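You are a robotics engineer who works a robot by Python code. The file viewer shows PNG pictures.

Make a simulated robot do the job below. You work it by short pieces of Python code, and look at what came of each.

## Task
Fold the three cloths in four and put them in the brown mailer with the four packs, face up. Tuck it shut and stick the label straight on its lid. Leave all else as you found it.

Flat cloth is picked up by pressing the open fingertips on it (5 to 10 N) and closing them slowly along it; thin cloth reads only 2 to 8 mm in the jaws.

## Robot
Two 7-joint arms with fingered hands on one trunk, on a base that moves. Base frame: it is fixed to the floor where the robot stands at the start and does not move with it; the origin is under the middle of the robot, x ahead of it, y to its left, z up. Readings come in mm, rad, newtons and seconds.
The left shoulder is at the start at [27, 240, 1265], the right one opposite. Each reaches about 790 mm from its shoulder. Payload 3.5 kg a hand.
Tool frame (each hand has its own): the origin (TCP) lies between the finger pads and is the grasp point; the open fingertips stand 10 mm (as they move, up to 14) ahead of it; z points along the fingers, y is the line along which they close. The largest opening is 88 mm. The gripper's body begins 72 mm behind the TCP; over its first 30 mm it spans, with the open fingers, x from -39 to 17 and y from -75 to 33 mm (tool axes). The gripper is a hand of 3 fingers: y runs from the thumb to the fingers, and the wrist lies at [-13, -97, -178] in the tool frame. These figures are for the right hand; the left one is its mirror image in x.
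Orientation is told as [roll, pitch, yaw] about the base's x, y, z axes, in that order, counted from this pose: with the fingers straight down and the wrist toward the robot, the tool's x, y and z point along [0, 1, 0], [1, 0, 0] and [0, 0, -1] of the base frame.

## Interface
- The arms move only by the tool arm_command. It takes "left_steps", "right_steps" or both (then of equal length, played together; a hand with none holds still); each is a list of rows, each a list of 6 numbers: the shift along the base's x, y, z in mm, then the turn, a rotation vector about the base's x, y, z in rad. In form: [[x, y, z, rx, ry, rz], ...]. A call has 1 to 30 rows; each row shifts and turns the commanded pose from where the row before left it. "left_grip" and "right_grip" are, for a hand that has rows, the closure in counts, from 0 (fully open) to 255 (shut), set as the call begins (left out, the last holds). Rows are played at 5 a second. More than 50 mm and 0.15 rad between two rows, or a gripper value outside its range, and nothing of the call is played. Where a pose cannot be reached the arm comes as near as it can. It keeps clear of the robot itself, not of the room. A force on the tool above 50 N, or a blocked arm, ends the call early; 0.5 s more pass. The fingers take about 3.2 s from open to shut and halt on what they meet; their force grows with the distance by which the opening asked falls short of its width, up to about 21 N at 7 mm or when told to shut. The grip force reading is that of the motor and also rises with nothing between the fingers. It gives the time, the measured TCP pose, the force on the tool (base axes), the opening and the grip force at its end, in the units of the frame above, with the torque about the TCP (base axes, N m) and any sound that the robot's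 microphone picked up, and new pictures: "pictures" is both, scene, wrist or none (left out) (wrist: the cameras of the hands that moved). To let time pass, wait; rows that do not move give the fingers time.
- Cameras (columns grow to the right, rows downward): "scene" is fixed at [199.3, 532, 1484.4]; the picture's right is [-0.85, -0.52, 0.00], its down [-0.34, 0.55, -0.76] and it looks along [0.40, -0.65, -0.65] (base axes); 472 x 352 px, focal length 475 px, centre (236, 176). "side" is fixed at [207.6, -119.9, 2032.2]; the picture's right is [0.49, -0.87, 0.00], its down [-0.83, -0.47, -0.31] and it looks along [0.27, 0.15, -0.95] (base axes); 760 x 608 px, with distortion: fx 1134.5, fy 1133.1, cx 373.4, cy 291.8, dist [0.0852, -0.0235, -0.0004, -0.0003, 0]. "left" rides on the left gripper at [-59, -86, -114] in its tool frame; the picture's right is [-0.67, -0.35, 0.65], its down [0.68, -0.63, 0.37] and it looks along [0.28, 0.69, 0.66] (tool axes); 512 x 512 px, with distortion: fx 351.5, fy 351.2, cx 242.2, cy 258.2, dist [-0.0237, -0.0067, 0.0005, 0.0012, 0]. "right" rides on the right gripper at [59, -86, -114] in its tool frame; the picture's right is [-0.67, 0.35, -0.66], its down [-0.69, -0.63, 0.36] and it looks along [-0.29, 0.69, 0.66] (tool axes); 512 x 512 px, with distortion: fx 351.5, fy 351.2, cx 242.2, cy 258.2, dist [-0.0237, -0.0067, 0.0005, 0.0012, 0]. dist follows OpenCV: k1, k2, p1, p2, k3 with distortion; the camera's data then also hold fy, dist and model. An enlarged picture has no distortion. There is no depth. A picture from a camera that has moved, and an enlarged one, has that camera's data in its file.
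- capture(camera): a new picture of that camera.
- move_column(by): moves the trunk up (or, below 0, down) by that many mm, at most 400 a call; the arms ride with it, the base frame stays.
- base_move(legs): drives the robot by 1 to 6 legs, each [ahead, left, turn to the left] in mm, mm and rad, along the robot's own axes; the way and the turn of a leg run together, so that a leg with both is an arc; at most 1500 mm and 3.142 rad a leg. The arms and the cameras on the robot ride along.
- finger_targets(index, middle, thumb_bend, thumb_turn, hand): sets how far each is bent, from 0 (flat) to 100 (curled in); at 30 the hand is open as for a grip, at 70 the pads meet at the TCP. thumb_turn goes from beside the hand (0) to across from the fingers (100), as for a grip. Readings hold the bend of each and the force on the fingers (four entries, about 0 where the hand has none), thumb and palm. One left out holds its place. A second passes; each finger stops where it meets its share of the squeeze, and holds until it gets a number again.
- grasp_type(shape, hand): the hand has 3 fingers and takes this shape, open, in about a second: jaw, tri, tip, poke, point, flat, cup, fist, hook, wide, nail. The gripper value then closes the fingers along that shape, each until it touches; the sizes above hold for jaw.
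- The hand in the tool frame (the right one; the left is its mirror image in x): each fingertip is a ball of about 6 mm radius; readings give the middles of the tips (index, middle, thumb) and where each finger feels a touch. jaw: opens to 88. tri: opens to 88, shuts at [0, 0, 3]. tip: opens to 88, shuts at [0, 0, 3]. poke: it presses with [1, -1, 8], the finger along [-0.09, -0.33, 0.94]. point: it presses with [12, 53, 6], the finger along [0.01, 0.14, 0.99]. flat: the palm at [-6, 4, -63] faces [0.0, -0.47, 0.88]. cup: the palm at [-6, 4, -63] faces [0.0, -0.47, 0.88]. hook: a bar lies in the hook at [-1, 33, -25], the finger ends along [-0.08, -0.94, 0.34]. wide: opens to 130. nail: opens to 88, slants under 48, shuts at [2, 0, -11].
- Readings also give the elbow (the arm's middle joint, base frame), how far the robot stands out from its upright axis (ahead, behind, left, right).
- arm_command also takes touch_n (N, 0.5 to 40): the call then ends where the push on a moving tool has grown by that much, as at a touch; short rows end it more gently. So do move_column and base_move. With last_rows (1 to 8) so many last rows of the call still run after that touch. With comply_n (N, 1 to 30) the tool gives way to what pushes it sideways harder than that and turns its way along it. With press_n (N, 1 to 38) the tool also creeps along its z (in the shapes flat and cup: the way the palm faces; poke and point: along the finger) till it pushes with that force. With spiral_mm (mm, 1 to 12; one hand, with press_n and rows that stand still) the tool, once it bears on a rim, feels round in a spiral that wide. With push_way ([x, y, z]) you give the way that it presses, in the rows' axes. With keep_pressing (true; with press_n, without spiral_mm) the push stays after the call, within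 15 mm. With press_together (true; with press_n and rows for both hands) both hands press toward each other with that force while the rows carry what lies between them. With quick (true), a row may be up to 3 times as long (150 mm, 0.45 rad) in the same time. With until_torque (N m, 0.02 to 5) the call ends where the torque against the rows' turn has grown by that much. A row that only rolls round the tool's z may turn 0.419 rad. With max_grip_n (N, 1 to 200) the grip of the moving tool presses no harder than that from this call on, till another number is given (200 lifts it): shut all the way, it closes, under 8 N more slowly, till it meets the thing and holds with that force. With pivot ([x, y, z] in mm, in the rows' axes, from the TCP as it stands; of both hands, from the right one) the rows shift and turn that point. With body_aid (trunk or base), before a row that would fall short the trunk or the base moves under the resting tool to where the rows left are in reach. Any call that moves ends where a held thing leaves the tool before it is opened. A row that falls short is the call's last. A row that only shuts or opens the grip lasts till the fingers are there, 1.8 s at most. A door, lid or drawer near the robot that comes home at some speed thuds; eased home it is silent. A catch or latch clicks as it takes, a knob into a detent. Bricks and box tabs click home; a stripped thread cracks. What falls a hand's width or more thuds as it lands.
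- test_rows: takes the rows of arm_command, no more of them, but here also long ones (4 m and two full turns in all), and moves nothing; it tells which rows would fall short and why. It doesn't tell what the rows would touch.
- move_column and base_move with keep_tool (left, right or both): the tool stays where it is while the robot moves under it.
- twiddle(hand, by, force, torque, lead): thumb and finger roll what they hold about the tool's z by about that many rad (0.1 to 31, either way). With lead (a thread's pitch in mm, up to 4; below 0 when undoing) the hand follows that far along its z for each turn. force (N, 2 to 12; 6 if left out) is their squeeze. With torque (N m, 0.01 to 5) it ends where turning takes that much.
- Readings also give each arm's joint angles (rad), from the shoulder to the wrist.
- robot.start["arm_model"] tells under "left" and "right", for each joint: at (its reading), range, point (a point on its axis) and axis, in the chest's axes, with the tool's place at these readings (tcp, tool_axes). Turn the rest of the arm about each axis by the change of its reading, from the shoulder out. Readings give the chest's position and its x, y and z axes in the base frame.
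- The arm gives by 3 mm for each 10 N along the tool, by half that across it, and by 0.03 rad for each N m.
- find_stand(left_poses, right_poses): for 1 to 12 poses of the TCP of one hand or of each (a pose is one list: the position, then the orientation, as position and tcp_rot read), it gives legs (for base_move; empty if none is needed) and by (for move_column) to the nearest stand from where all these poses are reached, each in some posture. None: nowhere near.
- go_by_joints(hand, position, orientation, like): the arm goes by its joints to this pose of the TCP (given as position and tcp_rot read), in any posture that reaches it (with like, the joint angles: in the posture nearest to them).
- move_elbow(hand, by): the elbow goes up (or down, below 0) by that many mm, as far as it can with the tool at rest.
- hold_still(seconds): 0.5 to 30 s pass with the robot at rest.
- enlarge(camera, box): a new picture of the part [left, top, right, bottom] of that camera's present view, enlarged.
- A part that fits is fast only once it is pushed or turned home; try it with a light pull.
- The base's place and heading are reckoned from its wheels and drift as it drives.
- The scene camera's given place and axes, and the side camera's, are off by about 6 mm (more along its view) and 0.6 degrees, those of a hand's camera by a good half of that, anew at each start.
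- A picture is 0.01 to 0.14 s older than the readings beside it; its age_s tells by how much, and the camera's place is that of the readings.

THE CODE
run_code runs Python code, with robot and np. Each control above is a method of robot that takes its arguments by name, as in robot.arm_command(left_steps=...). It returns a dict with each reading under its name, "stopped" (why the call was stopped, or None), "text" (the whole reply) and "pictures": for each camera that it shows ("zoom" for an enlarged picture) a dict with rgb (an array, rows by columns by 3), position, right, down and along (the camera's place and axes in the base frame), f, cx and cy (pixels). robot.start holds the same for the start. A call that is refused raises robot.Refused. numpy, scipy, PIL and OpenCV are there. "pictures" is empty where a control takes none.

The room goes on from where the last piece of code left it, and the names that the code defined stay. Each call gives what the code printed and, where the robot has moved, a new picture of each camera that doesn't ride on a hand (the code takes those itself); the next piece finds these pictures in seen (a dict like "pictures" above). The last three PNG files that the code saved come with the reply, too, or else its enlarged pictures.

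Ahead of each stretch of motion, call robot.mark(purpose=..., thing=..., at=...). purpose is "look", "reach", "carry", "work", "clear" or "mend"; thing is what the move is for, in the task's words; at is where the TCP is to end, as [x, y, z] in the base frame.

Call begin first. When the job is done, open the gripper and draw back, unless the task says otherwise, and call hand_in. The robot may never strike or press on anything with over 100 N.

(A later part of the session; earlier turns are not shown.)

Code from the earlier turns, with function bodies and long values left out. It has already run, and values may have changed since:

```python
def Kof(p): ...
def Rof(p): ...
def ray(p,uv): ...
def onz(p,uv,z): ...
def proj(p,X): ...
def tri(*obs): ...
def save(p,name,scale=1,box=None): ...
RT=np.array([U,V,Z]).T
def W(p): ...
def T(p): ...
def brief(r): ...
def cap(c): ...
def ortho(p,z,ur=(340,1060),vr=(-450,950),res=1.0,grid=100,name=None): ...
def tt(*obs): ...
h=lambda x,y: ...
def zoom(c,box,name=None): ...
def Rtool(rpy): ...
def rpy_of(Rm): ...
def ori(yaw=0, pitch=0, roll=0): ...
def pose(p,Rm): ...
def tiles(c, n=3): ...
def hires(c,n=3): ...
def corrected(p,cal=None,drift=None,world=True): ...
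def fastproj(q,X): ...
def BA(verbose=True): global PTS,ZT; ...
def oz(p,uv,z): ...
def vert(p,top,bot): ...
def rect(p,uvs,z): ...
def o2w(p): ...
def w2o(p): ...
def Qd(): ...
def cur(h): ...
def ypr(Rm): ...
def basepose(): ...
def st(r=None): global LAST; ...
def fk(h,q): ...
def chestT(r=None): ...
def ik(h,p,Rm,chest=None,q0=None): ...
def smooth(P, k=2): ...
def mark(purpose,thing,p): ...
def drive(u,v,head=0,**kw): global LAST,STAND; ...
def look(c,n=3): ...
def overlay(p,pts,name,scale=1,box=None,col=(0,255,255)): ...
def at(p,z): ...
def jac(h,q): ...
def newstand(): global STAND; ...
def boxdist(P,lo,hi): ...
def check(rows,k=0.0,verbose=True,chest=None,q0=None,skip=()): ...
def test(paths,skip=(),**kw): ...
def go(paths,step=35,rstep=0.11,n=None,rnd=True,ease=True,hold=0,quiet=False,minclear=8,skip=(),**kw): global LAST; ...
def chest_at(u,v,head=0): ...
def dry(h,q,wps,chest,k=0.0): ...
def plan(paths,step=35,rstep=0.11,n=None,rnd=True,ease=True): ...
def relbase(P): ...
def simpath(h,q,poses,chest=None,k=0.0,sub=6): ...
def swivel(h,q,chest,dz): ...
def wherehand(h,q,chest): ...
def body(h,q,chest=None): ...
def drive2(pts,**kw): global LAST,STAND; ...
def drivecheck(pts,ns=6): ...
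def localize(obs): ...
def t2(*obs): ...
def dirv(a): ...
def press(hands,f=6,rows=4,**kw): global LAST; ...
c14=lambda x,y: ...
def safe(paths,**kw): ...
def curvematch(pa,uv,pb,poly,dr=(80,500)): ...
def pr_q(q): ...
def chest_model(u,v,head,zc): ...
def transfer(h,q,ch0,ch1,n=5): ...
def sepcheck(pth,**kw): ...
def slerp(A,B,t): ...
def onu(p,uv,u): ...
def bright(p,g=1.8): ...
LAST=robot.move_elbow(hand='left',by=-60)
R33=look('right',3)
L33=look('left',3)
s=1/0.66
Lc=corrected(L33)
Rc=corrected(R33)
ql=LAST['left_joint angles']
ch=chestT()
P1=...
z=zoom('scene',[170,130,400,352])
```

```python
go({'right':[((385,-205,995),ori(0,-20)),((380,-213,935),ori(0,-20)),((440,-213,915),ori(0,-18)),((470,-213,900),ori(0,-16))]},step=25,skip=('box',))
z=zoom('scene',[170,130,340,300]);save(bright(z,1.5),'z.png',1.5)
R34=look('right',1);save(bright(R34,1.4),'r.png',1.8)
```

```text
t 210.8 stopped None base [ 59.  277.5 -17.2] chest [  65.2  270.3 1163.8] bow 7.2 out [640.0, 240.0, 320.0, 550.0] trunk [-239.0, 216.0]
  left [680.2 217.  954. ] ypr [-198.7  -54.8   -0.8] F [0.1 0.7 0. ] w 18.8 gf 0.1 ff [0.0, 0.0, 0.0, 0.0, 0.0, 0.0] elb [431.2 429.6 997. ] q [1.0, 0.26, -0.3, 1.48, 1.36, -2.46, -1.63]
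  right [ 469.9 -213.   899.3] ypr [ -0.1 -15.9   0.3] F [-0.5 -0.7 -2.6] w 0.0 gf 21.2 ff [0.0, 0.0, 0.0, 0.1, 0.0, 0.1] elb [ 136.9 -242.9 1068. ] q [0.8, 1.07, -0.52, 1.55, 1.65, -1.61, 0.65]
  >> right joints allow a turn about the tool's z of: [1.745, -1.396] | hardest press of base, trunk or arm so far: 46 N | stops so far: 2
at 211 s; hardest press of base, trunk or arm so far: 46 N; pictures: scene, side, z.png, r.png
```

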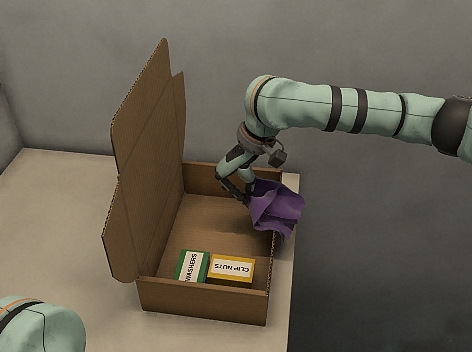

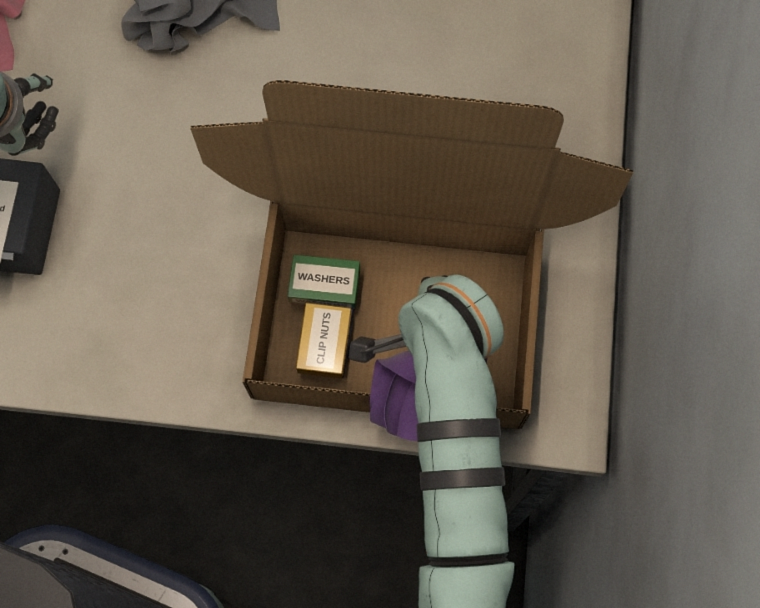

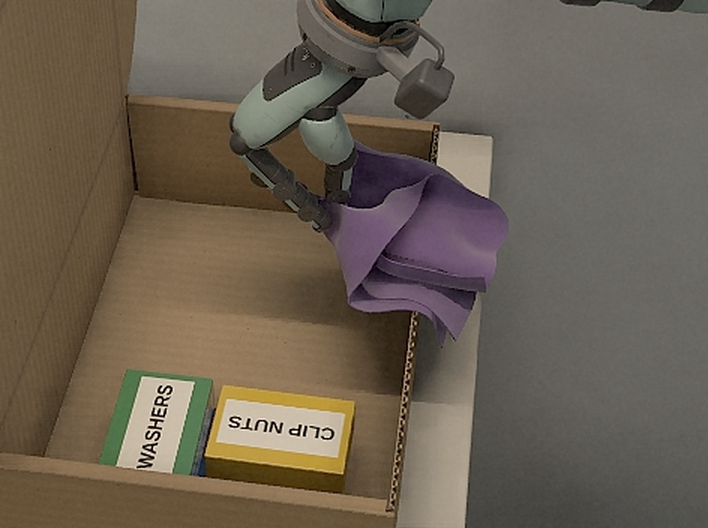

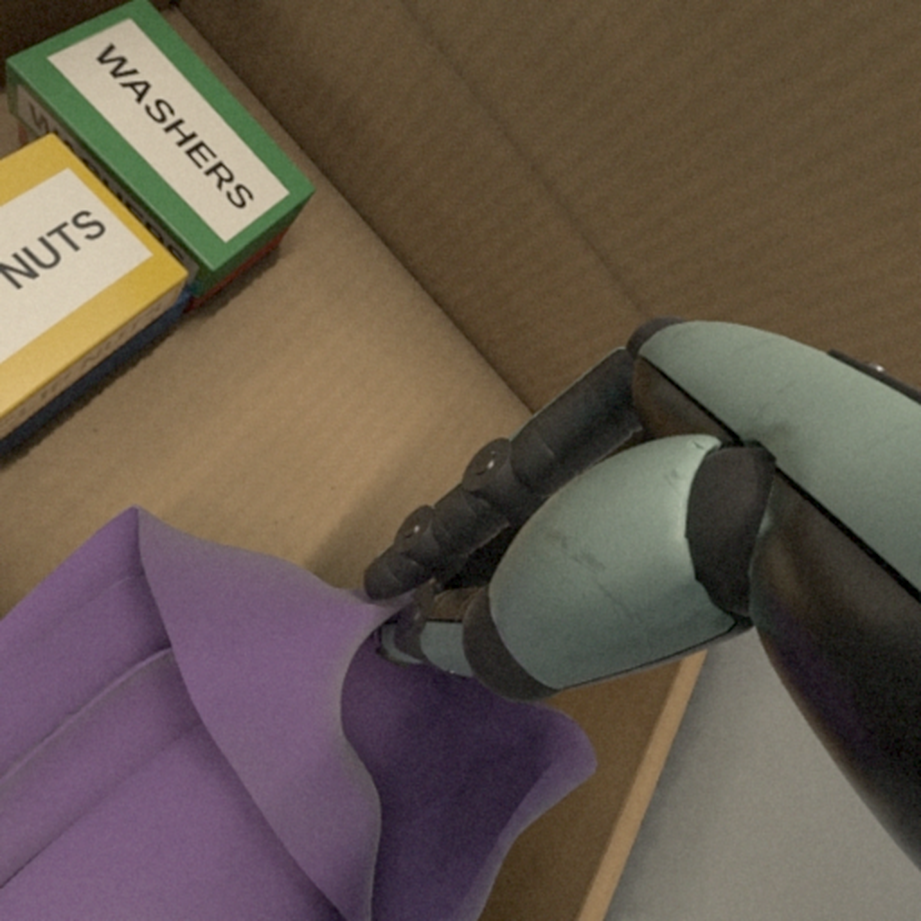

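```python
go({'right':[((500,-215,875),ori(0,-14)),((525,-215,845),ori(0,-12)),((548,-215,826),ori(0,-10))]},step=18,skip=('box',),minclear=4)
z=zoom('scene',[160,130,330,300]);save(bright(z,1.5),'z.png',1.5)
R35=look('right',1);save(bright(R35,1.4),'r.png',1.8)
```

```text
t 212.9 stopped None base [ 59.  277.5 -17.2] chest [  65.3  270.4 1163.8] bow 7.2 out [660.0, 240.0, 320.0, 490.0] trunk [-239.0, 216.0]
  left [680.1 217.1 954. ] ypr [-198.7  -54.8   -0.8] F [-0.   0.7 -0.1] w 18.8 gf 0.2 ff [0.0, 0.0, 0.0, 0.1, 0.0, 0.1] elb [431.2 429.6 997. ] q [1.0, 0.26, -0.3, 1.48, 1.36, -2.46, -1.63]
  right [ 547.9 -214.8  825.9] ypr [-0.1 -9.8 -0.2] F [-1.3 -0.7 -0.8] w 0.0 gf 21.0 ff [0.1, 0.0, 0.0, 0.0, 0.0, 0.1] elb [ 193.2 -197.3 1029. ] q [0.87, 0.8, -0.55, 1.16, 1.38, -1.32, 0.36]
  >> right joints allow a turn about the tool's z of: [1.745, -0.698] | hardest press of base, trunk or arm so far: 46 N | stops so far: 2
at 213 s; hardest press of base, trunk or arm so far: 46 N; pictures: scene, side, z.png, r.png
```

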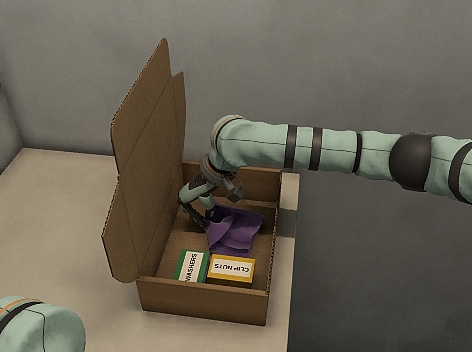

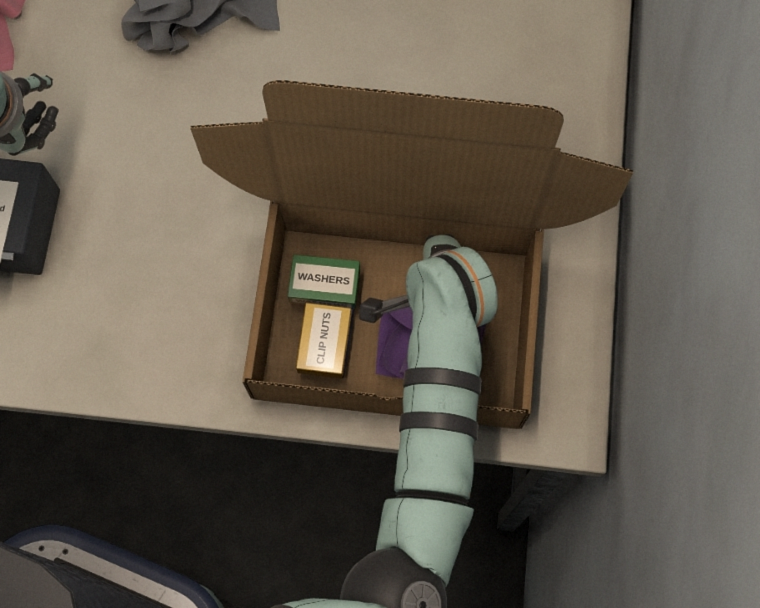

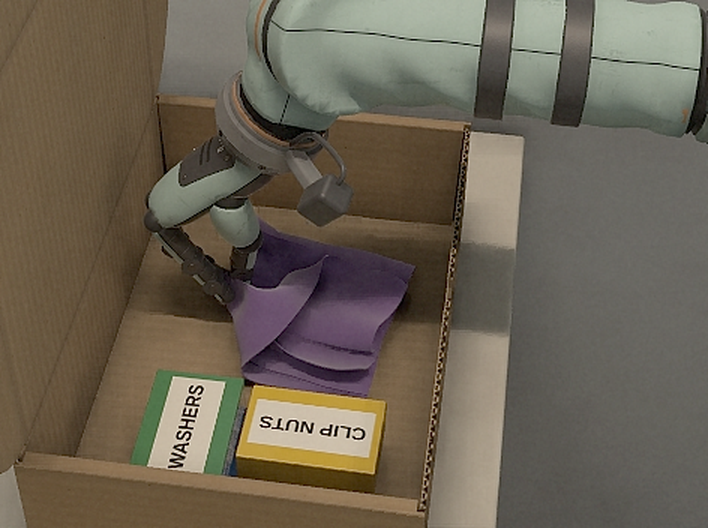

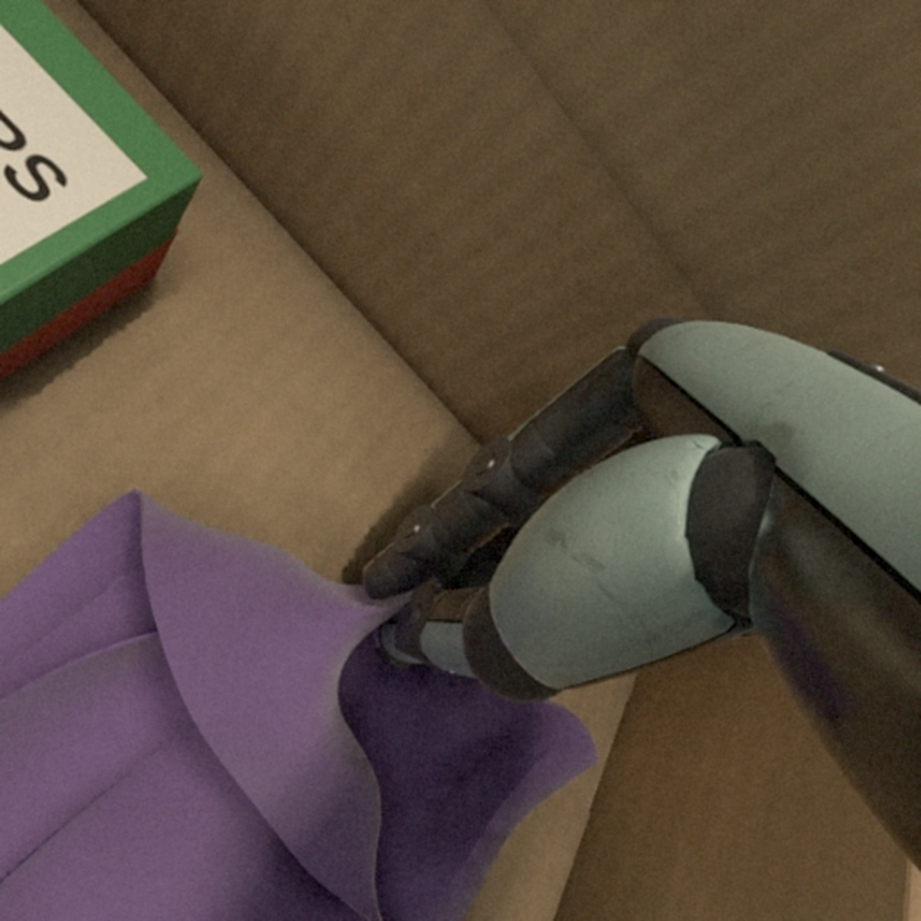

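```python
mark('clear','purple cloth',(540,-215,828))
go({'right':[((540,-215,828),ori(0,-8))]},n=5,ease=False,right_grip=120,skip=('box',),minclear=4,hold=1)
z=zoom('scene',[175,170,275,270]);save(bright(z,1.5),'z.png',1.5);ZS=z
R36=look('right',1);save(bright(R36,1.4),'r.png',1.8)
```

```text
t 214.1 stopped None base [ 59.  277.5 -17.2] chest [  65.3  270.3 1163.8] bow 7.2 out [670.0, 240.0, 320.0, 500.0] trunk [-239.0, 216.0]
  left [680.2 217.1 954. ] ypr [-198.7  -54.8   -0.8] F [ 0.   0.8 -0.1] w 18.8 gf 0.0 ff [0.1, 0.0, 0.1, 0.0, 0.0, 0.1] elb [431.2 429.6 997. ] q [1.0, 0.26, -0.3, 1.48, 1.36, -2.46, -1.63]
  right [ 541.1 -214.9  828.6] ypr [-0.  -8.2  0.2] F [ 2.3 -0.  -2.2] w 45.2 gf 0.0 ff [0.0, 0.0, 0.1, 0.0, 0.0, 0.0] elb [ 181. -203. 1026.] q [0.83, 0.83, -0.54, 1.22, 1.38, -1.3, 0.37]
  >> right joints allow a turn about the tool's z of: [1.92, -0.873] | hardest press of base, trunk or arm so far: 46 N | stops so far: 2
at 215 s; hardest press of base, trunk or arm so far: 46 N; pictures: scene, side, z.png, r.png
```

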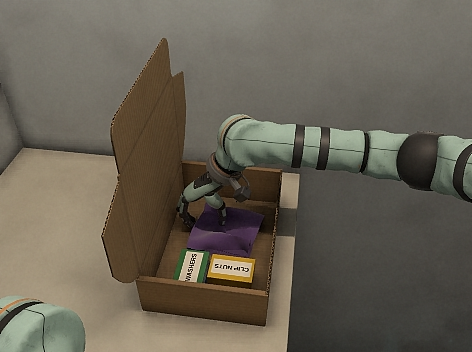

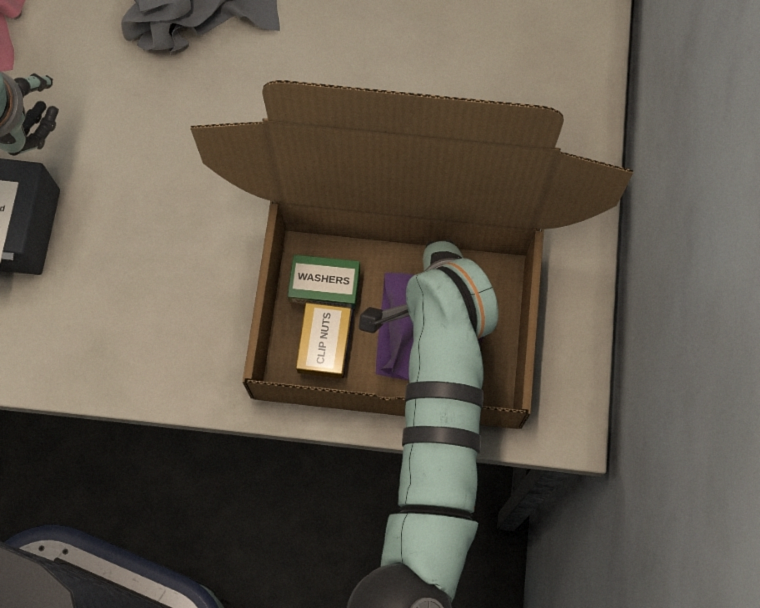

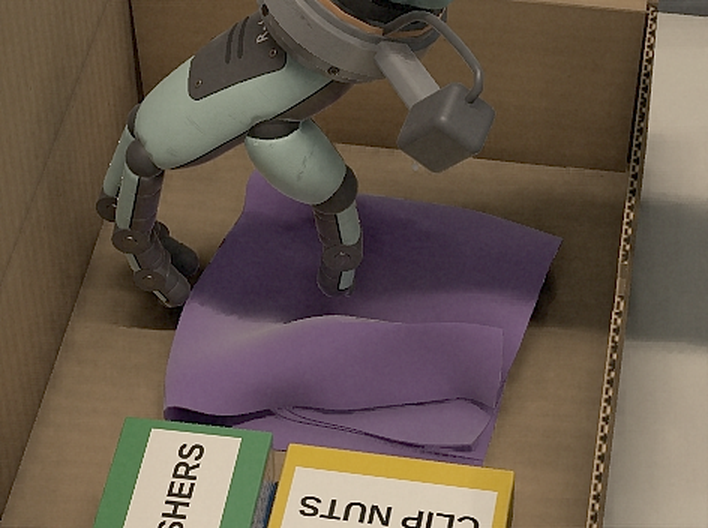

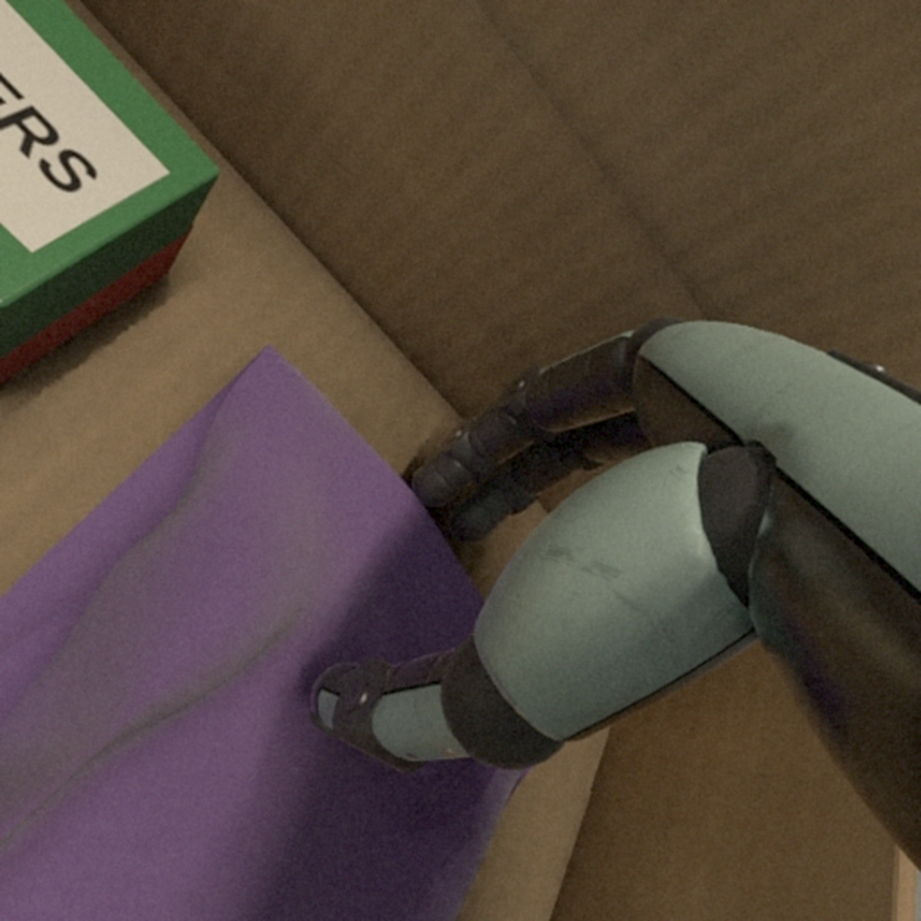

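```python
def campic(h,P,Rw):
    # synthetic camera for tcp P (table), orientation Rw (base axes)
    base=look(h,1);c=corrected(base);p0,R0=cur(h)
    A=Rw@R0.T;o=dict(c)
    o['position']=RT@np.array(P,float)+A@(np.array(c['position'])-RT@p0)
    for k in('right','down','along'): o[k]=A@np.array(c[k])
    return o
def pj(c,P): return np.round(fastproj(c,RT@np.array(P,float))).astype(int)
for P,R_ in [((640,600,960),ori(-10,0,-45)),((620,580,960),ori(-30,10,-40)),((640,590,940),ori(-20,0,-70)),((600,560,960),ori(-40,20,-20))]:
    c=campic('left',P,R_);print(T(c['position']),[pj(c,X).tolist() for X in [(720,380,1100),(720,380,920),(720,440,920),(660,380,920),(780,380,920),(720,380,810)]])
qr=LAST['right_joint angles'];ql=LAST['left_joint angles'];ch=chestT();cP=chest_at(150,300,12)
for wp in [[((665,250,985),ori(205,-45)),((640,270,985),ori(260,-15)),((620,285,970),ori(301,10,-40))]]:
    q=dry('left',ql,wp,ch);print(np.round(q,2));wherehand('left',q,cP)
    for dz in(-50,-100,-150): 
        q2=swivel('left',q,ch,dz);print(np.round(q2,2));wherehand('left',q2,cP)
q=dry('right',qr,[((537,-215,900),ori(0,-5)),((500,-120,990),ori(-10,5)),((530,95,990),ori(-25,10))],ch);wherehand('right',q,cP)
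q=dry('right',q,[((780,340,900),ori(0,5)),((817,340,810),ori(0,0))],cP);print(q)
```

```text
[ 567.   655.6 1078.2] [[526, -85], [424, 188], [376, 206], [488, 223], [374, 160], [389, 276]]
[ 548.   658.  1065.4] [[308, -44], [314, 189], [278, 215], [374, 201], [266, 180], [316, 278]]
[ 593.5  700.6 1029.3] [[467, 33], [340, 227], [306, 230], [389, 266], [298, 194], [288, 305]]
[ 501.   627.6 1049.5] [[185, 13], [285, 202], [254, 240], [339, 192], [243, 210], [327, 283]]
  left {} elbows [[469.0, 431.0, 1064.0], [468.0, 485.0, 1053.0], [414.0, 539.0, 974.0]] err 0.1 lim {6: np.float64(0.1)}
[ 0.8  0.5  0.   1.4  2.1 -1.9  0.4]
    left tcp [636.2 579.9 970.1] ypr [-29.8  10.  -40. ] elbow [332.3 701.1 974.1]
[ 0.8  0.3  0.3  1.4  2.  -2.3  0.6]
    left tcp [636.2 579.9 970.1] ypr [-29.8  10.  -40. ] elbow [355.8 645.  958.2]
[ 0.8  0.3  0.3  1.4  2.  -2.3  0.6]
    left tcp [636.2 579.9 970.1] ypr [-29.8  10.  -40. ] elbow [355.8 645.  958.2]
[ 0.8  0.3  0.3  1.4  2.  -2.3  0.6]
    left tcp [636.2 579.9 970.1] ypr [-29.8  10.  -40. ] elbow [355.8 645.  958.2]
  right {'box': (18, 'palm'), 'lid': (23, 'palm')} elbows [[171.0, -225.0, 1050.0], [147.0, -244.0, 1073.0], [296.0, -111.0, 1058.0]] err 0.2 lim {}
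    right tcp [650.2 370.1 990. ] ypr [ 4.2 10.   0. ] elbow [ 546.3   76.6 1057.5]
  right {'lid': (43, 'upper'), 'wingL': (8, 'upper')} elbows [[544.0, 69.0, 1053.0], [536.0, 113.0, 1040.0]] err 0.0 lim {}
[ 1.2  0.4 -1.   0.9  0.9 -1.3  1.5]
at 215 s; hardest press of base, trunk or arm so far: 46 N; pictures: none, as the robot has not moved
```

```python
cP=chest_at(150,305,12)
for wp in [[((665,250,985),ori(205,-45)),((630,270,985),ori(260,-10)),((590,280,970),ori(305,25,-20))],
           [((665,250,985),ori(205,-45)),((640,270,985),ori(260,-10)),((620,280,970),ori(311,35,-20))],
           [((665,250,985),ori(205,-45)),((640,270,985),ori(260,-10)),((620,280,970),ori(325,25,0))]]:
    q=dry('left',ql,wp,ch);print(np.round(q,2));wherehand('left',q,cP)
    for dz in(-40,-80): 
        q2=swivel('left',q,ch,dz);print(np.round(q2,2));wherehand('left',q2,cP)
for e in [((560,100,990),ori(-25,10)),((570,100,990),ori(-25,25)),((500,90,990),ori(-25,25))]:
    q=dry('right',qr,[((537,-215,900),ori(0,-5)),((500,-120,990),ori(-10,5)),e],ch);wherehand('right',q,cP)
    q=swivel('right',q,ch,-60);wherehand('right',q,cP)
    q=dry('right',q,[((780,340,900),ori(0,5)),((817,340,810),ori(0,0))],cP);print(q)
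```

```text
left {'table': (52, 'upper')} elbows [[469.0, 431.0, 1064.0], [462.0, 496.0, 1040.0], [340.0, 522.0, 907.0]] err 0.1 lim {6: np.float64(0.1)}
[ 0.5  0.3  0.2  1.9  1.6 -1.7  0.2]
    left tcp [612.4 565.9 970.1] ypr [-25.8  25.  -20. ] elbow [275.8 655.1 906.6]
[ 0.6  0.2  0.3  1.9  1.6 -1.9  0.3]
    left tcp [612.4 565.9 970.1] ypr [-25.8  25.  -20. ] elbow [292.2 615.2 900.9]
[ 0.6  0.2  0.3  1.9  1.6 -1.9  0.3]
    left tcp [612.4 565.9 970.1] ypr [-25.8  25.  -20. ] elbow [292.2 615.2 900.9]
  left {'table': (48, 'upper')} elbows [[469.0, 431.0, 1064.0], [464.0, 489.0, 1043.0], [321.0, 490.0, 894.0]] err 0.1 lim {6: np.float64(0.1)}
[ 0.5  0.2  0.3  1.9  1.5 -1.6  0. ]
    left tcp [638.6 580.5 970.1] ypr [-19.8  35.  -20. ] elbow [275.5 618.1 893.6]
[ 0.5  0.1  0.3  1.9  1.5 -1.6  0. ]
    left tcp [638.6 580.5 970.1] ypr [-19.8  35.  -20. ] elbow [278.1 612.4 893.3]
[ 0.5  0.1  0.3  1.9  1.5 -1.6  0. ]
    left tcp [638.6 580.5 970.1] ypr [-19.8  35.  -20. ] elbow [278.1 612.4 893.3]
  left {'table': (48, 'upper')} elbows [[469.0, 431.0, 1064.0], [464.0, 489.0, 1043.0], [318.0, 496.0, 892.0]] err 0.2 lim {6: np.float64(0.1)}
[ 0.5  0.2  0.   2.1  0.8 -1.6  0.5]
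    left tcp [638.6 580.5 970.2] ypr [-5.9 25.   0. ] elbow [269.9 621.9 892.3]
[ 0.5  0.1  0.1  2.1  0.8 -1.7  0.3]
    left tcp [638.6 580.6 970.3] ypr [-5.9 25.   0. ] elbow [277.4 578.1 886.8]
[ 0.5  0.1  0.1  2.1  0.8 -1.7  0.3]
    left tcp [638.6 580.6 970.3] ypr [-5.9 25.   0. ] elbow [277.4 578.1 886.8]
  right {'box': (18, 'palm'), 'lid': (23, 'palm'), 'wingL': (42, 'palm')} elbows [[171.0, -225.0, 1050.0], [147.0, -244.0, 1073.0], [305.0, -96.0, 1059.0]] err 0.2 lim {}
    right tcp [673.9 394.1 990.1] ypr [ 4.2 10.   0. ] elbow [ 546.5   99.1 1059.4]
    right tcp [674.  394.1 990.1] ypr [ 4.2 10.   0. ] elbow [ 512.8  127.9 1001.8]
  right {'wingL': (30, 'upper')} elbows [[528.0, 81.0, 1020.0], [527.0, 118.0, 1021.0]] err 0.0 lim {}
[ 1.1  0.3 -0.9  1.   0.8 -1.3  1.4]
  right {'box': (18, 'palm'), 'lid': (23, 'palm'), 'wingL': (51, 'palm')} elbows [[171.0, -225.0, 1050.0], [147.0, -244.0, 1073.0], [289.0, -84.0, 1019.0]] err 0.2 lim {}
    right tcp [682.7 398.9 990.1] ypr [ 4.2 25.   0. ] elbow [ 527.1  102.  1019.5]
    right tcp [682.7 398.9 990.1] ypr [ 4.2 25.   0. ] elbow [479.5 132.3 961.4]
  right {'wingL': (58, 'upper')} elbows [[508.0, 102.0, 990.0], [514.0, 128.0, 1004.0]] err 0.0 lim {}
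[ 1.1  0.3 -0.7  0.9  0.6 -1.4  1.3]
  right {'box': (18, 'palm'), 'lid': (23, 'palm')} elbows [[171.0, -225.0, 1050.0], [147.0, -244.0, 1073.0], [262.0, -101.0, 994.0]] err 0.2 lim {}
    right tcp [626.4 356.1 990. ] ypr [ 4.2 25.   0. ] elbow [511.7  73.1 993.9]
    right tcp [626.4 356.1 990.1] ypr [ 4.2 25.   0. ] elbow [459.4 102.6 936.9]
  right {'wingL': (43, 'upper')} elbows [[518.0, 91.0, 1004.0], [520.0, 122.0, 1012.0]] err 0.1 lim {}
[ 1.1  0.3 -0.8  1.   0.7 -1.4  1.4]
at 215 s; hardest press of base, trunk or arm so far: 46 N; pictures: none, as the robot has not moved
```

```python
P={'left':[((665,250,985),ori(205,-45)),((640,275,990),ori(260,-10)),((620,290,985),ori(320,28,-10))],
   'right':[((539,-215,870),ori(0,-6)),((525,-200,930),ori(0,0)),((500,-90,990),ori(-12,12)),((520,60,990),ori(-22,20)),((568,100,990),ori(-25,25))]}
test(P,skip=('box',))
```

```text
30 rows: every row is in reach
  chk left {'table': (48, 'upper')} elbow end [321.4 491.5 893.8] err 0.1 limits {6: np.float64(0.06)}
  chk right {'lid': (21, 'palm')} elbow end [ 286.   -79.5 1011.3] err 0.3 limits {}
at 215 s; hardest press of base, trunk or arm so far: 46 N; pictures: scene, side
```

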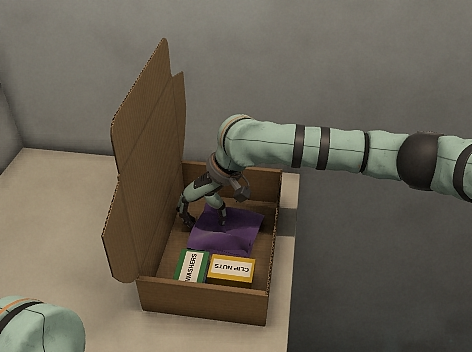

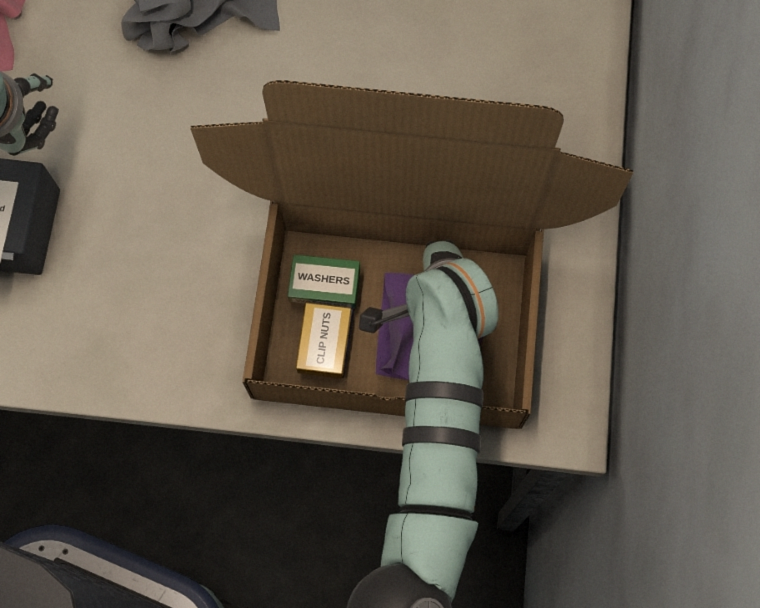

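```python
mark('clear','purple cloth',(500,-110,985))
go({'left':[((665,250,985),ori(205,-45)),((652,262,988),ori(230,-28))],'right':[((539,-215,870),ori(0,-6)),((525,-200,930),ori(0,0)),((502,-120,980),ori(-10,8))]},rstep=0.13,skip=('box',),right_grip=142)
z=zoom('scene',[175,190,275,290]);save(bright(z,1.5),'z.png',1.5)
z=zoom('side',[350,240,540,410]);save(bright(z,1.5),'z2.png',1.2)
```

```text
t 217.6 stopped None base [ 59.  277.5 -17.2] chest [  66.   270.5 1162.2] bow 7.3 out [640.0, 240.0, 390.0, 540.0] trunk [-239.0, 216.0]
  left [651.7 262.9 988.2] ypr [-130.2  -28.1   -0.2] F [-0.8 -1.1 -0.4] w 18.8 gf 0.1 ff [0.1, 0.0, 0.1, 0.1, 0.0, 0.1] elb [ 485.1  469.7 1108. ] q [1.33, 0.58, -0.66, 1.18, 2.17, -2.39, -0.34]
  right [ 501.4 -119.5  980.5] ypr [-10.1   8.   -0.1] F [ 0.9 -1.4 -1.3] w 38.9 gf 0.0 ff [0.0, 0.0, 0.0, 0.0, 0.0, 0.0] elb [ 137.2 -239.8 1056. ] q [0.77, 1.04, -0.45, 2.03, 1.24, -1.59, 1.22]
  >> left joints allow a turn about the tool's z of: [0.873, -3.665] | right joints allow a turn about the tool's z of: [1.047, -2.443] | hardest press of base, trunk or arm so far: 46 N | stops so far: 2
at 218 s; hardest press of base, trunk or arm so far: 46 N; pictures: scene, side, z.png, z2.png
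```

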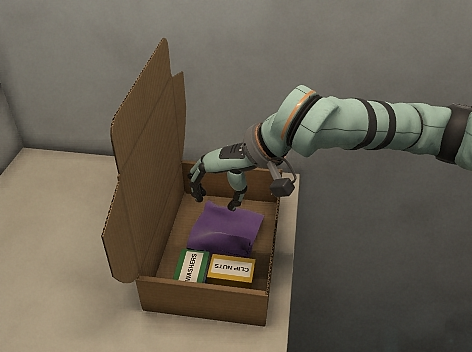

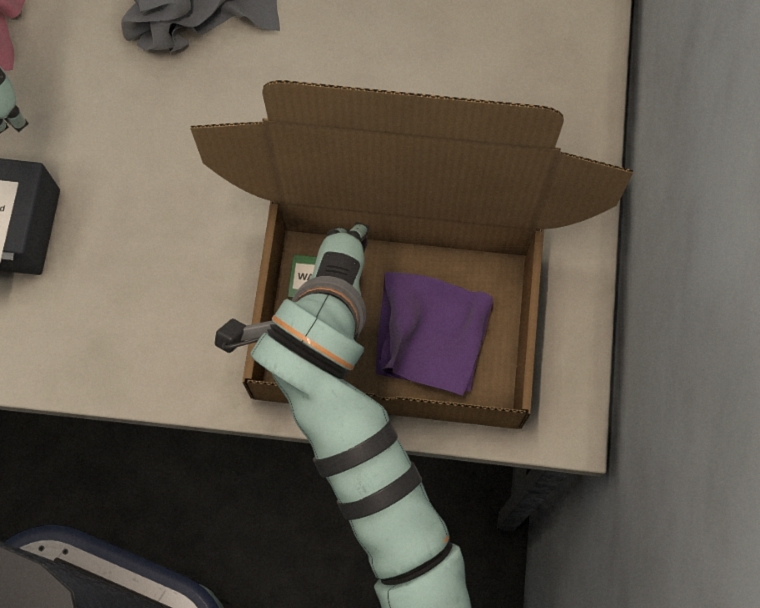

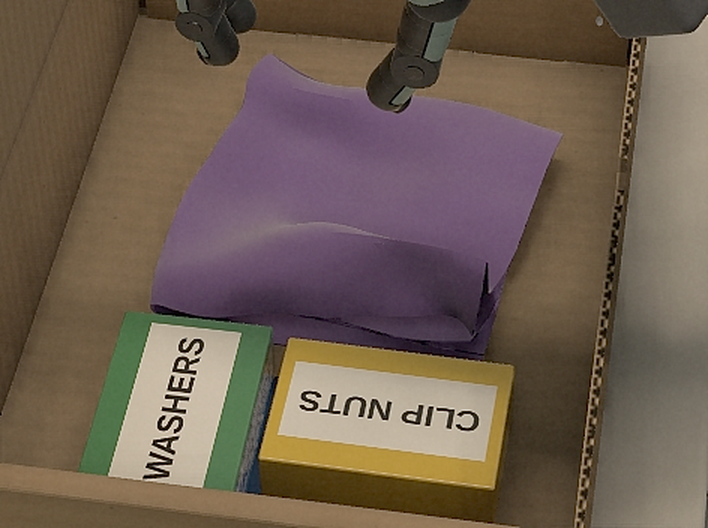

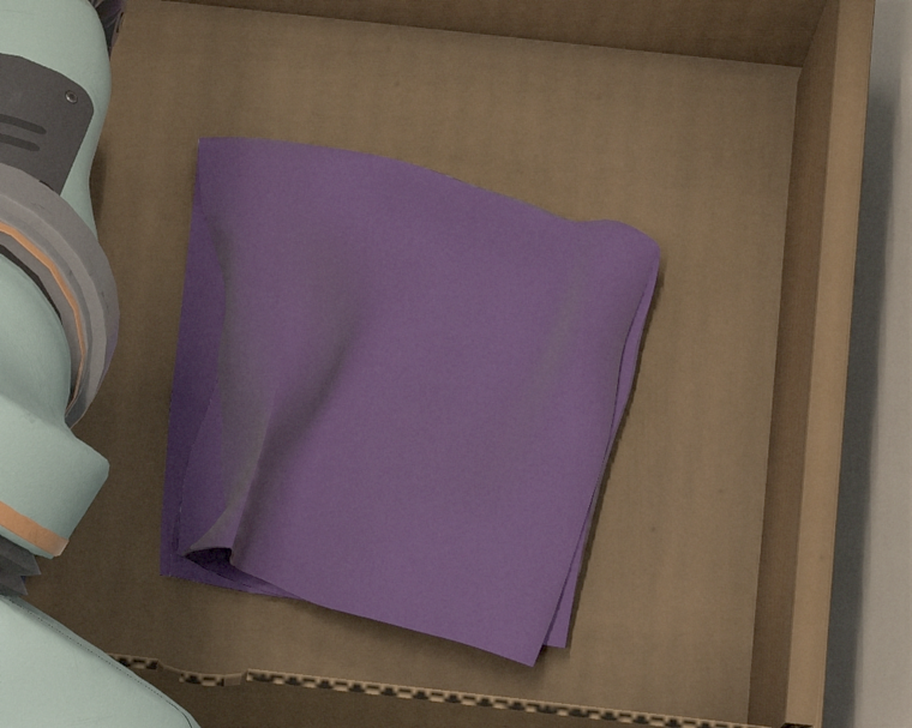

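```python
P={'left':[((640,275,990),ori(260,-10)),((620,290,985),ori(320,28,-10))],
   'right':[((520,60,990),ori(-22,20)),((568,100,990),ori(-25,25))]}
test(P,rstep=.13)
mark('reach','pink cloth',(817,340,812))
go(P,rstep=.13,left_grip=142)
cP=chest_at(150,305,12)
for h in('left','right'): wherehand(h,LAST[h+'_joint angles'],cP)
drivecheck([(150,305,12)])
```

```text
16 rows: every row is in reach
  chk left {} elbow end [345.4 588.2 927.3] err 0.2 limits {}
  chk right {} elbow end [ 287.5  -80.6 1011.9] err 0.2 limits {}
t 221.8 stopped None base [ 59.  277.5 -17.2] chest [  65.8  272.4 1162.1] bow 7.3 out [580.0, 240.0, 460.0, 330.0] trunk [-239.0, 216.0]
  left [620.4 292.1 984.4] ypr [-39.6  28.  -10.1] F [ 0.7  1.2 -0.4] w 38.0 gf 0.0 ff [0.0, 0.1, 0.0, 0.1, 0.0, 0.0] elb [343.3 588.5 926. ] q [0.46, 0.56, -0.04, 2.08, 1.15, -1.32, 0.52]
  right [568.2  99.2 989. ] ypr [-24.8  25.1  -0.4] F [ 1.6 -0.3  0.7] w 38.9 gf 0.0 ff [0.1, 0.0, 0.0, 0.0, 0.0, 0.1] elb [ 283.6  -79.2 1010. ] q [1.07, 0.36, -0.88, 1.9, 0.74, -2.24, 2.01]
  >> left joints allow a turn about the tool's z of: [4.538, -1.571] | right joints allow a turn about the tool's z of: [0.873, -5.585] | hardest press of base, trunk or arm so far: 46 N | stops so far: 2
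    left tcp [631.6 589.9 986.8] ypr [-10.6  28.1 -10. ] elbow [248.  715.9 926.1]
    right tcp [679.9 396.4 990.7] ypr [ 4.4 25.1 -0.4] elbow [ 521.3  103.6 1009.3]
drive {'wallL': (0, 'left', 'upper'), 'wingL': (48, 'right', 'upper')}
at 222 s; hardest press of base, trunk or arm so far: 46 N; pictures: scene, side
```

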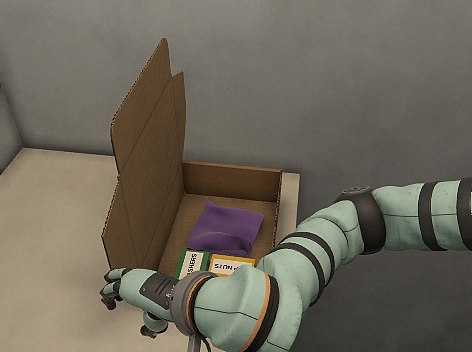

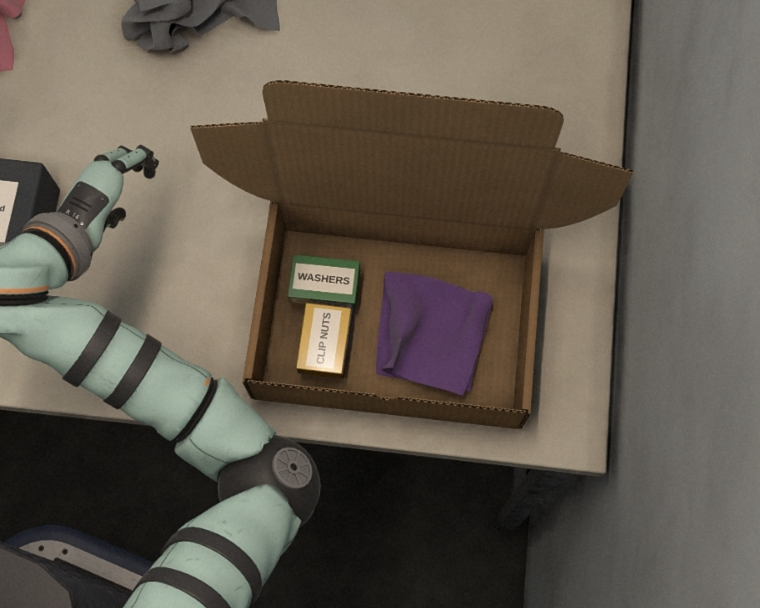

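```python
ql=LAST['left_joint angles'];ch=chestT()
for dz in(-20,-28,-35,-45):
    q2=swivel('left',ql,ch,dz);print(np.round(q2,2));wherehand('left',q2,cP)
```

```text
[ 0.5  0.4  0.1  2.1  1.2 -1.4  0.5]
    left tcp [631.5 589.9 986.9] ypr [-10.6  28.1 -10. ] elbow [256.6 681.9 908.3]
[ 0.5  0.3  0.1  2.1  1.2 -1.5  0.4]
    left tcp [631.5 589.9 986.9] ypr [-10.6  28.1 -10. ] elbow [262.2 662.1 901. ]
[ 0.5  0.2  0.2  2.1  1.2 -1.6  0.4]
    left tcp [631.5 589.9 986.9] ypr [-10.6  28.1 -10. ] elbow [270.6 635.  894.1]
[ 0.5  0.1  0.2  2.1  1.2 -1.7  0.3]
    left tcp [631.5 589.9 986.9] ypr [-10.6  28.1 -10. ] elbow [281.1 604.1 890.4]
at 222 s; hardest press of base, trunk or arm so far: 46 N; pictures: none, as the robot has not moved
```

```python
LAST=robot.move_elbow(hand='left',by=-35);st()
wherehand('left',LAST['left_joint angles'],cP)
c=drivecheck([(150,305,12)])
if c>35:
    drive2([(150,305,12)])
    R37=look('right',3);L37=look('left',3);save(R37,'r.png',.66);save(L37,'l.png',.66)
```

```text
t 222.7 stopped None base [ 59.  277.5 -17.2] chest [  65.7  271.4 1162. ] bow 7.3 out [580.0, 240.0, 340.0, 340.0] trunk [-239.0, 216.0]
  left [620.8 290.9 984.7] ypr [-39.7  28.  -10.2] F [ 0.5  1.9 -0.3] w 38.0 gf 0.0 ff [0.0, 0.0, 0.0, 0.0, 0.0, 0.1] elb [322.5 498.5 893. ] q [0.49, 0.2, 0.19, 2.08, 1.16, -1.63, 0.35]
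  right [567.7  98.9 989.4] ypr [-24.8  25.   -0.3] F [ 1.2 -2.  -1.2] w 38.9 gf 0.0 ff [0.0, 0.0, 0.1, 0.0, 0.1, 0.1] elb [ 284.   -78.3 1009. ] q [1.07, 0.36, -0.88, 1.9, 0.74, -2.25, 2.01]
  >> hardest press of base, trunk or arm so far: 46 N | stops so far: 2
    left tcp [632.4 590.4 987.5] ypr [-10.4  28.2 -10.3] elbow [274.2 626.5 893. ]
drive {'wallL': (57, 'left', 'fore'), 'table': (48, 'left', 'upper'), 'wingL': (48, 'right', 'upper')}
t 225.0 stopped None base [147.8 299.7  12.6] chest [ 156.9  306.1 1162. ] bow 7.3 out [580.0, 260.0, 350.0, 330.0] trunk [-239.0, 216.0]
  left [629.6 597.8 984.4] ypr [ -9.9  28.  -10.1] F [-1.5  0.5  0.4] w 38.0 gf 0.1 ff [0.1, 0.0, 0.0, 0.1, 0.0, 0.0] elb [267.7 630.4 893. ] q [0.49, 0.21, 0.19, 2.08, 1.16, -1.63, 0.35]
  right [678.7 404.6 989.1] ypr [ 4.9 25.  -0.4] F [ 0.2  1.3 -1.3] w 38.9 gf 0.2 ff [0.0, 0.1, 0.0, 0.1, 0.0, 0.0] elb [ 520.1  109.3 1009. ] q [1.07, 0.36, -0.88, 1.9, 0.74, -2.24, 2.01]
  >> hardest press of base, trunk or arm so far: 46 N | stops so far: 2
at 225 s; hardest press of base, trunk or arm so far: 46 N; pictures: scene, side, r.png, l.png
```

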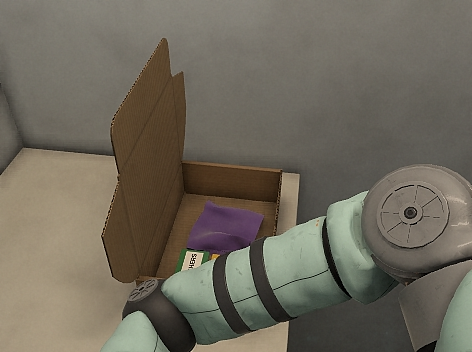

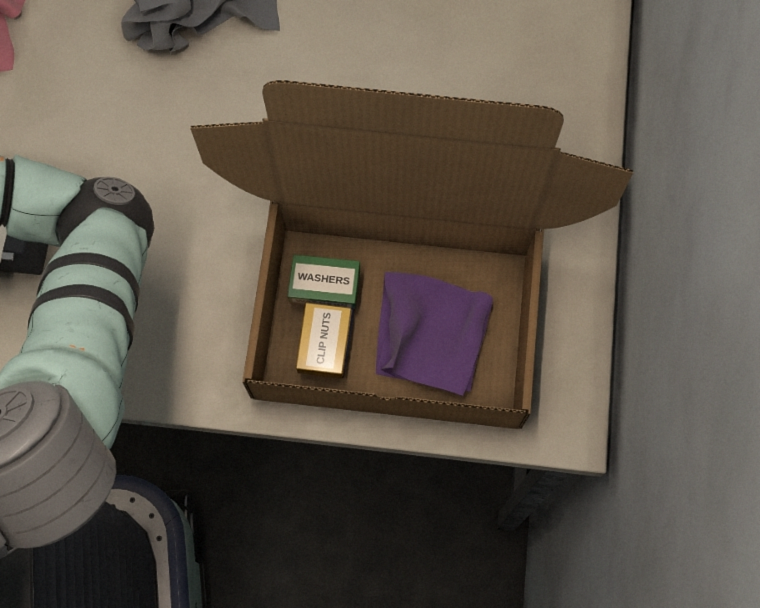

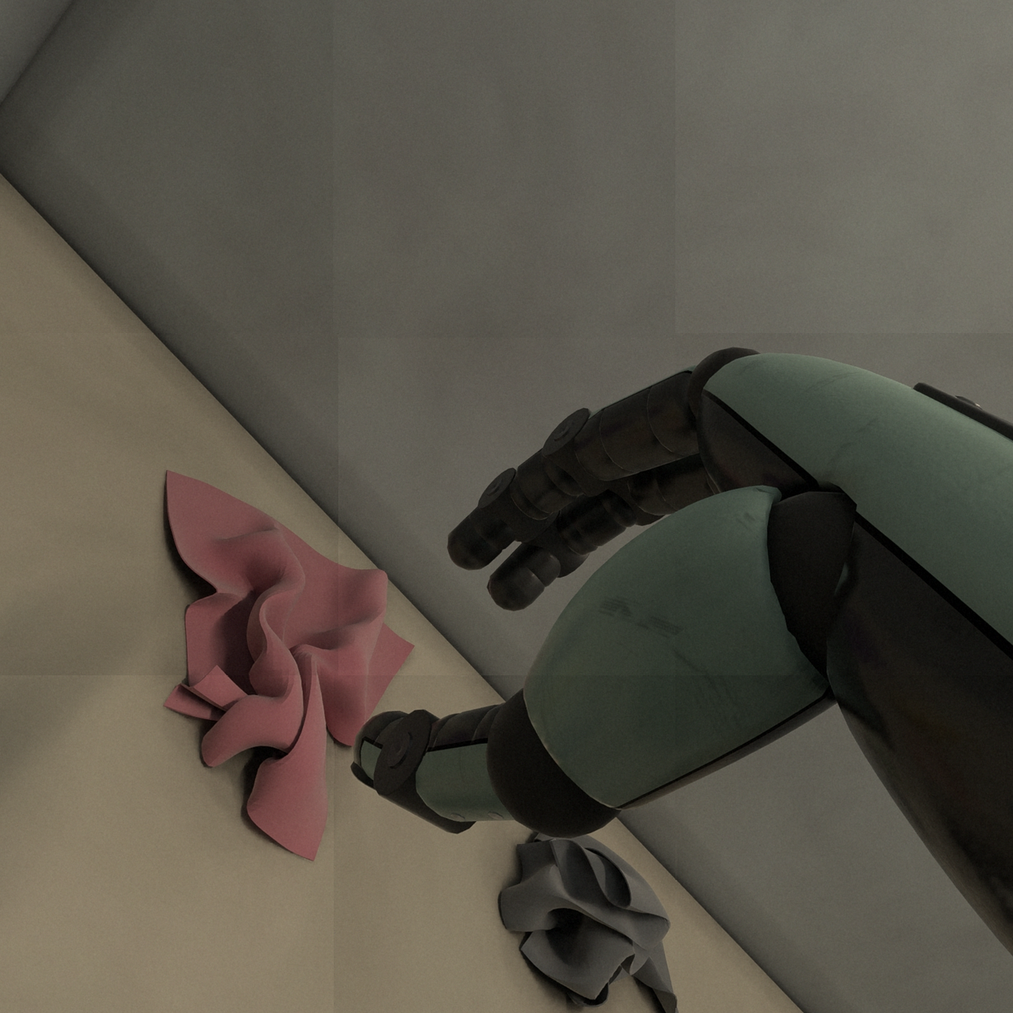

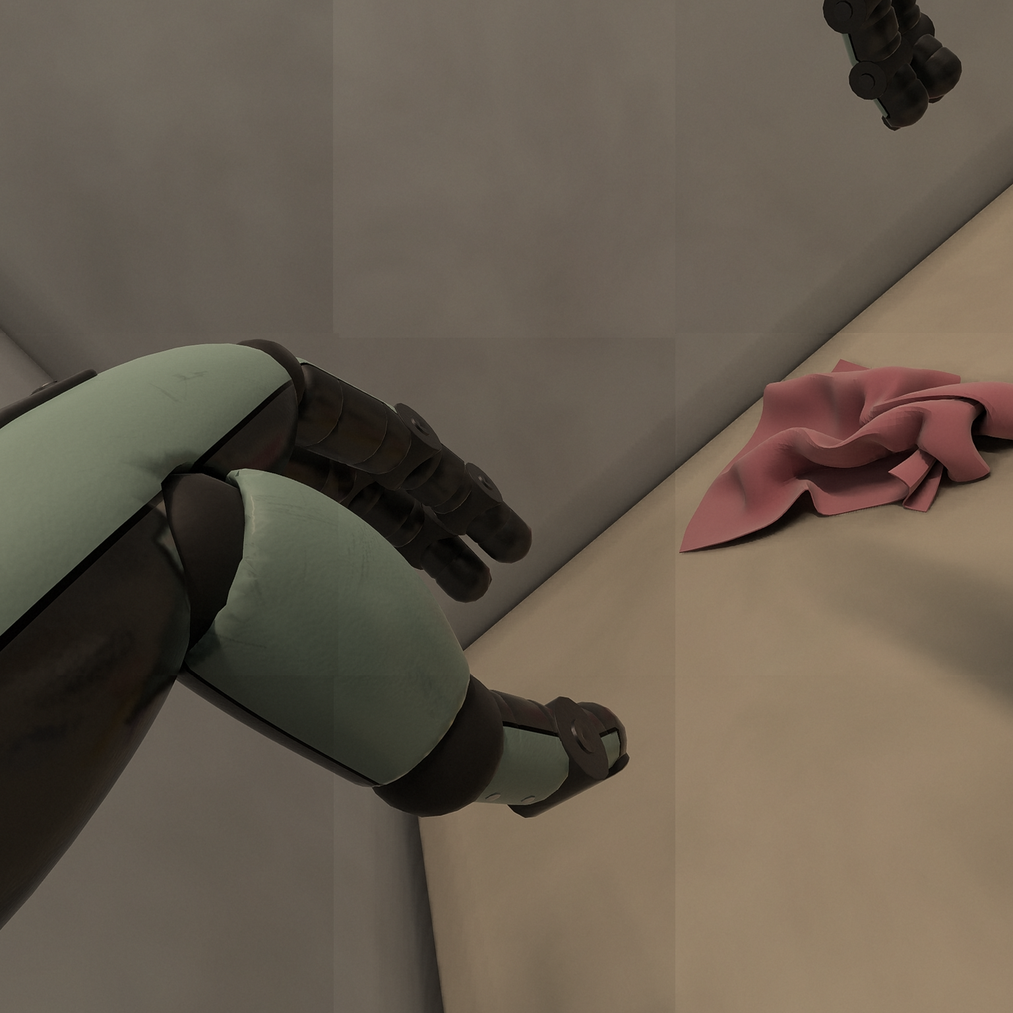

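```python
s=1/.66
localize([(R37,'pinkA',np.array([166,471])*s),(R37,'pinkC',np.array([314,860])*s),(R37,'pinkB',np.array([414,646])*s),(L37,'pinkA',np.array([680,551])*s),(L37,'pinkB',np.array([841,359])*s)])
Rc=corrected(R37);Lc=corrected(L37)
ortho(Rc,807,(740,1020),(270,550),0.3,25,'o.png')
z=zoom('right',[70,310,190,440]);save(bright(z,1.6),'z.png',1.8)
for uv in [(314,860),(280,840),(248,815),(326,815),(327,760),(258,768)]: print(uv,oz(Rc,np.array(uv)*s,807))
```

```text
drift [ 8.9 -2.5] 1.25 res [5.  1.6 3.9 2.3 1. ] base [150.7 297.7  13.2]
(314, 860) [786.7 323.1 807. ]
(280, 840) [782.7 342.7 807. ]
(248, 815) [781.5 361.6 807. ]
(326, 815) [811.3 326.1 807. ]
(327, 760) [839.5 337.7 807. ]
(258, 768) [804.8 368.4 807. ]
at 225 s; hardest press of base, trunk or arm so far: 46 N; pictures: o.png, z.png
```

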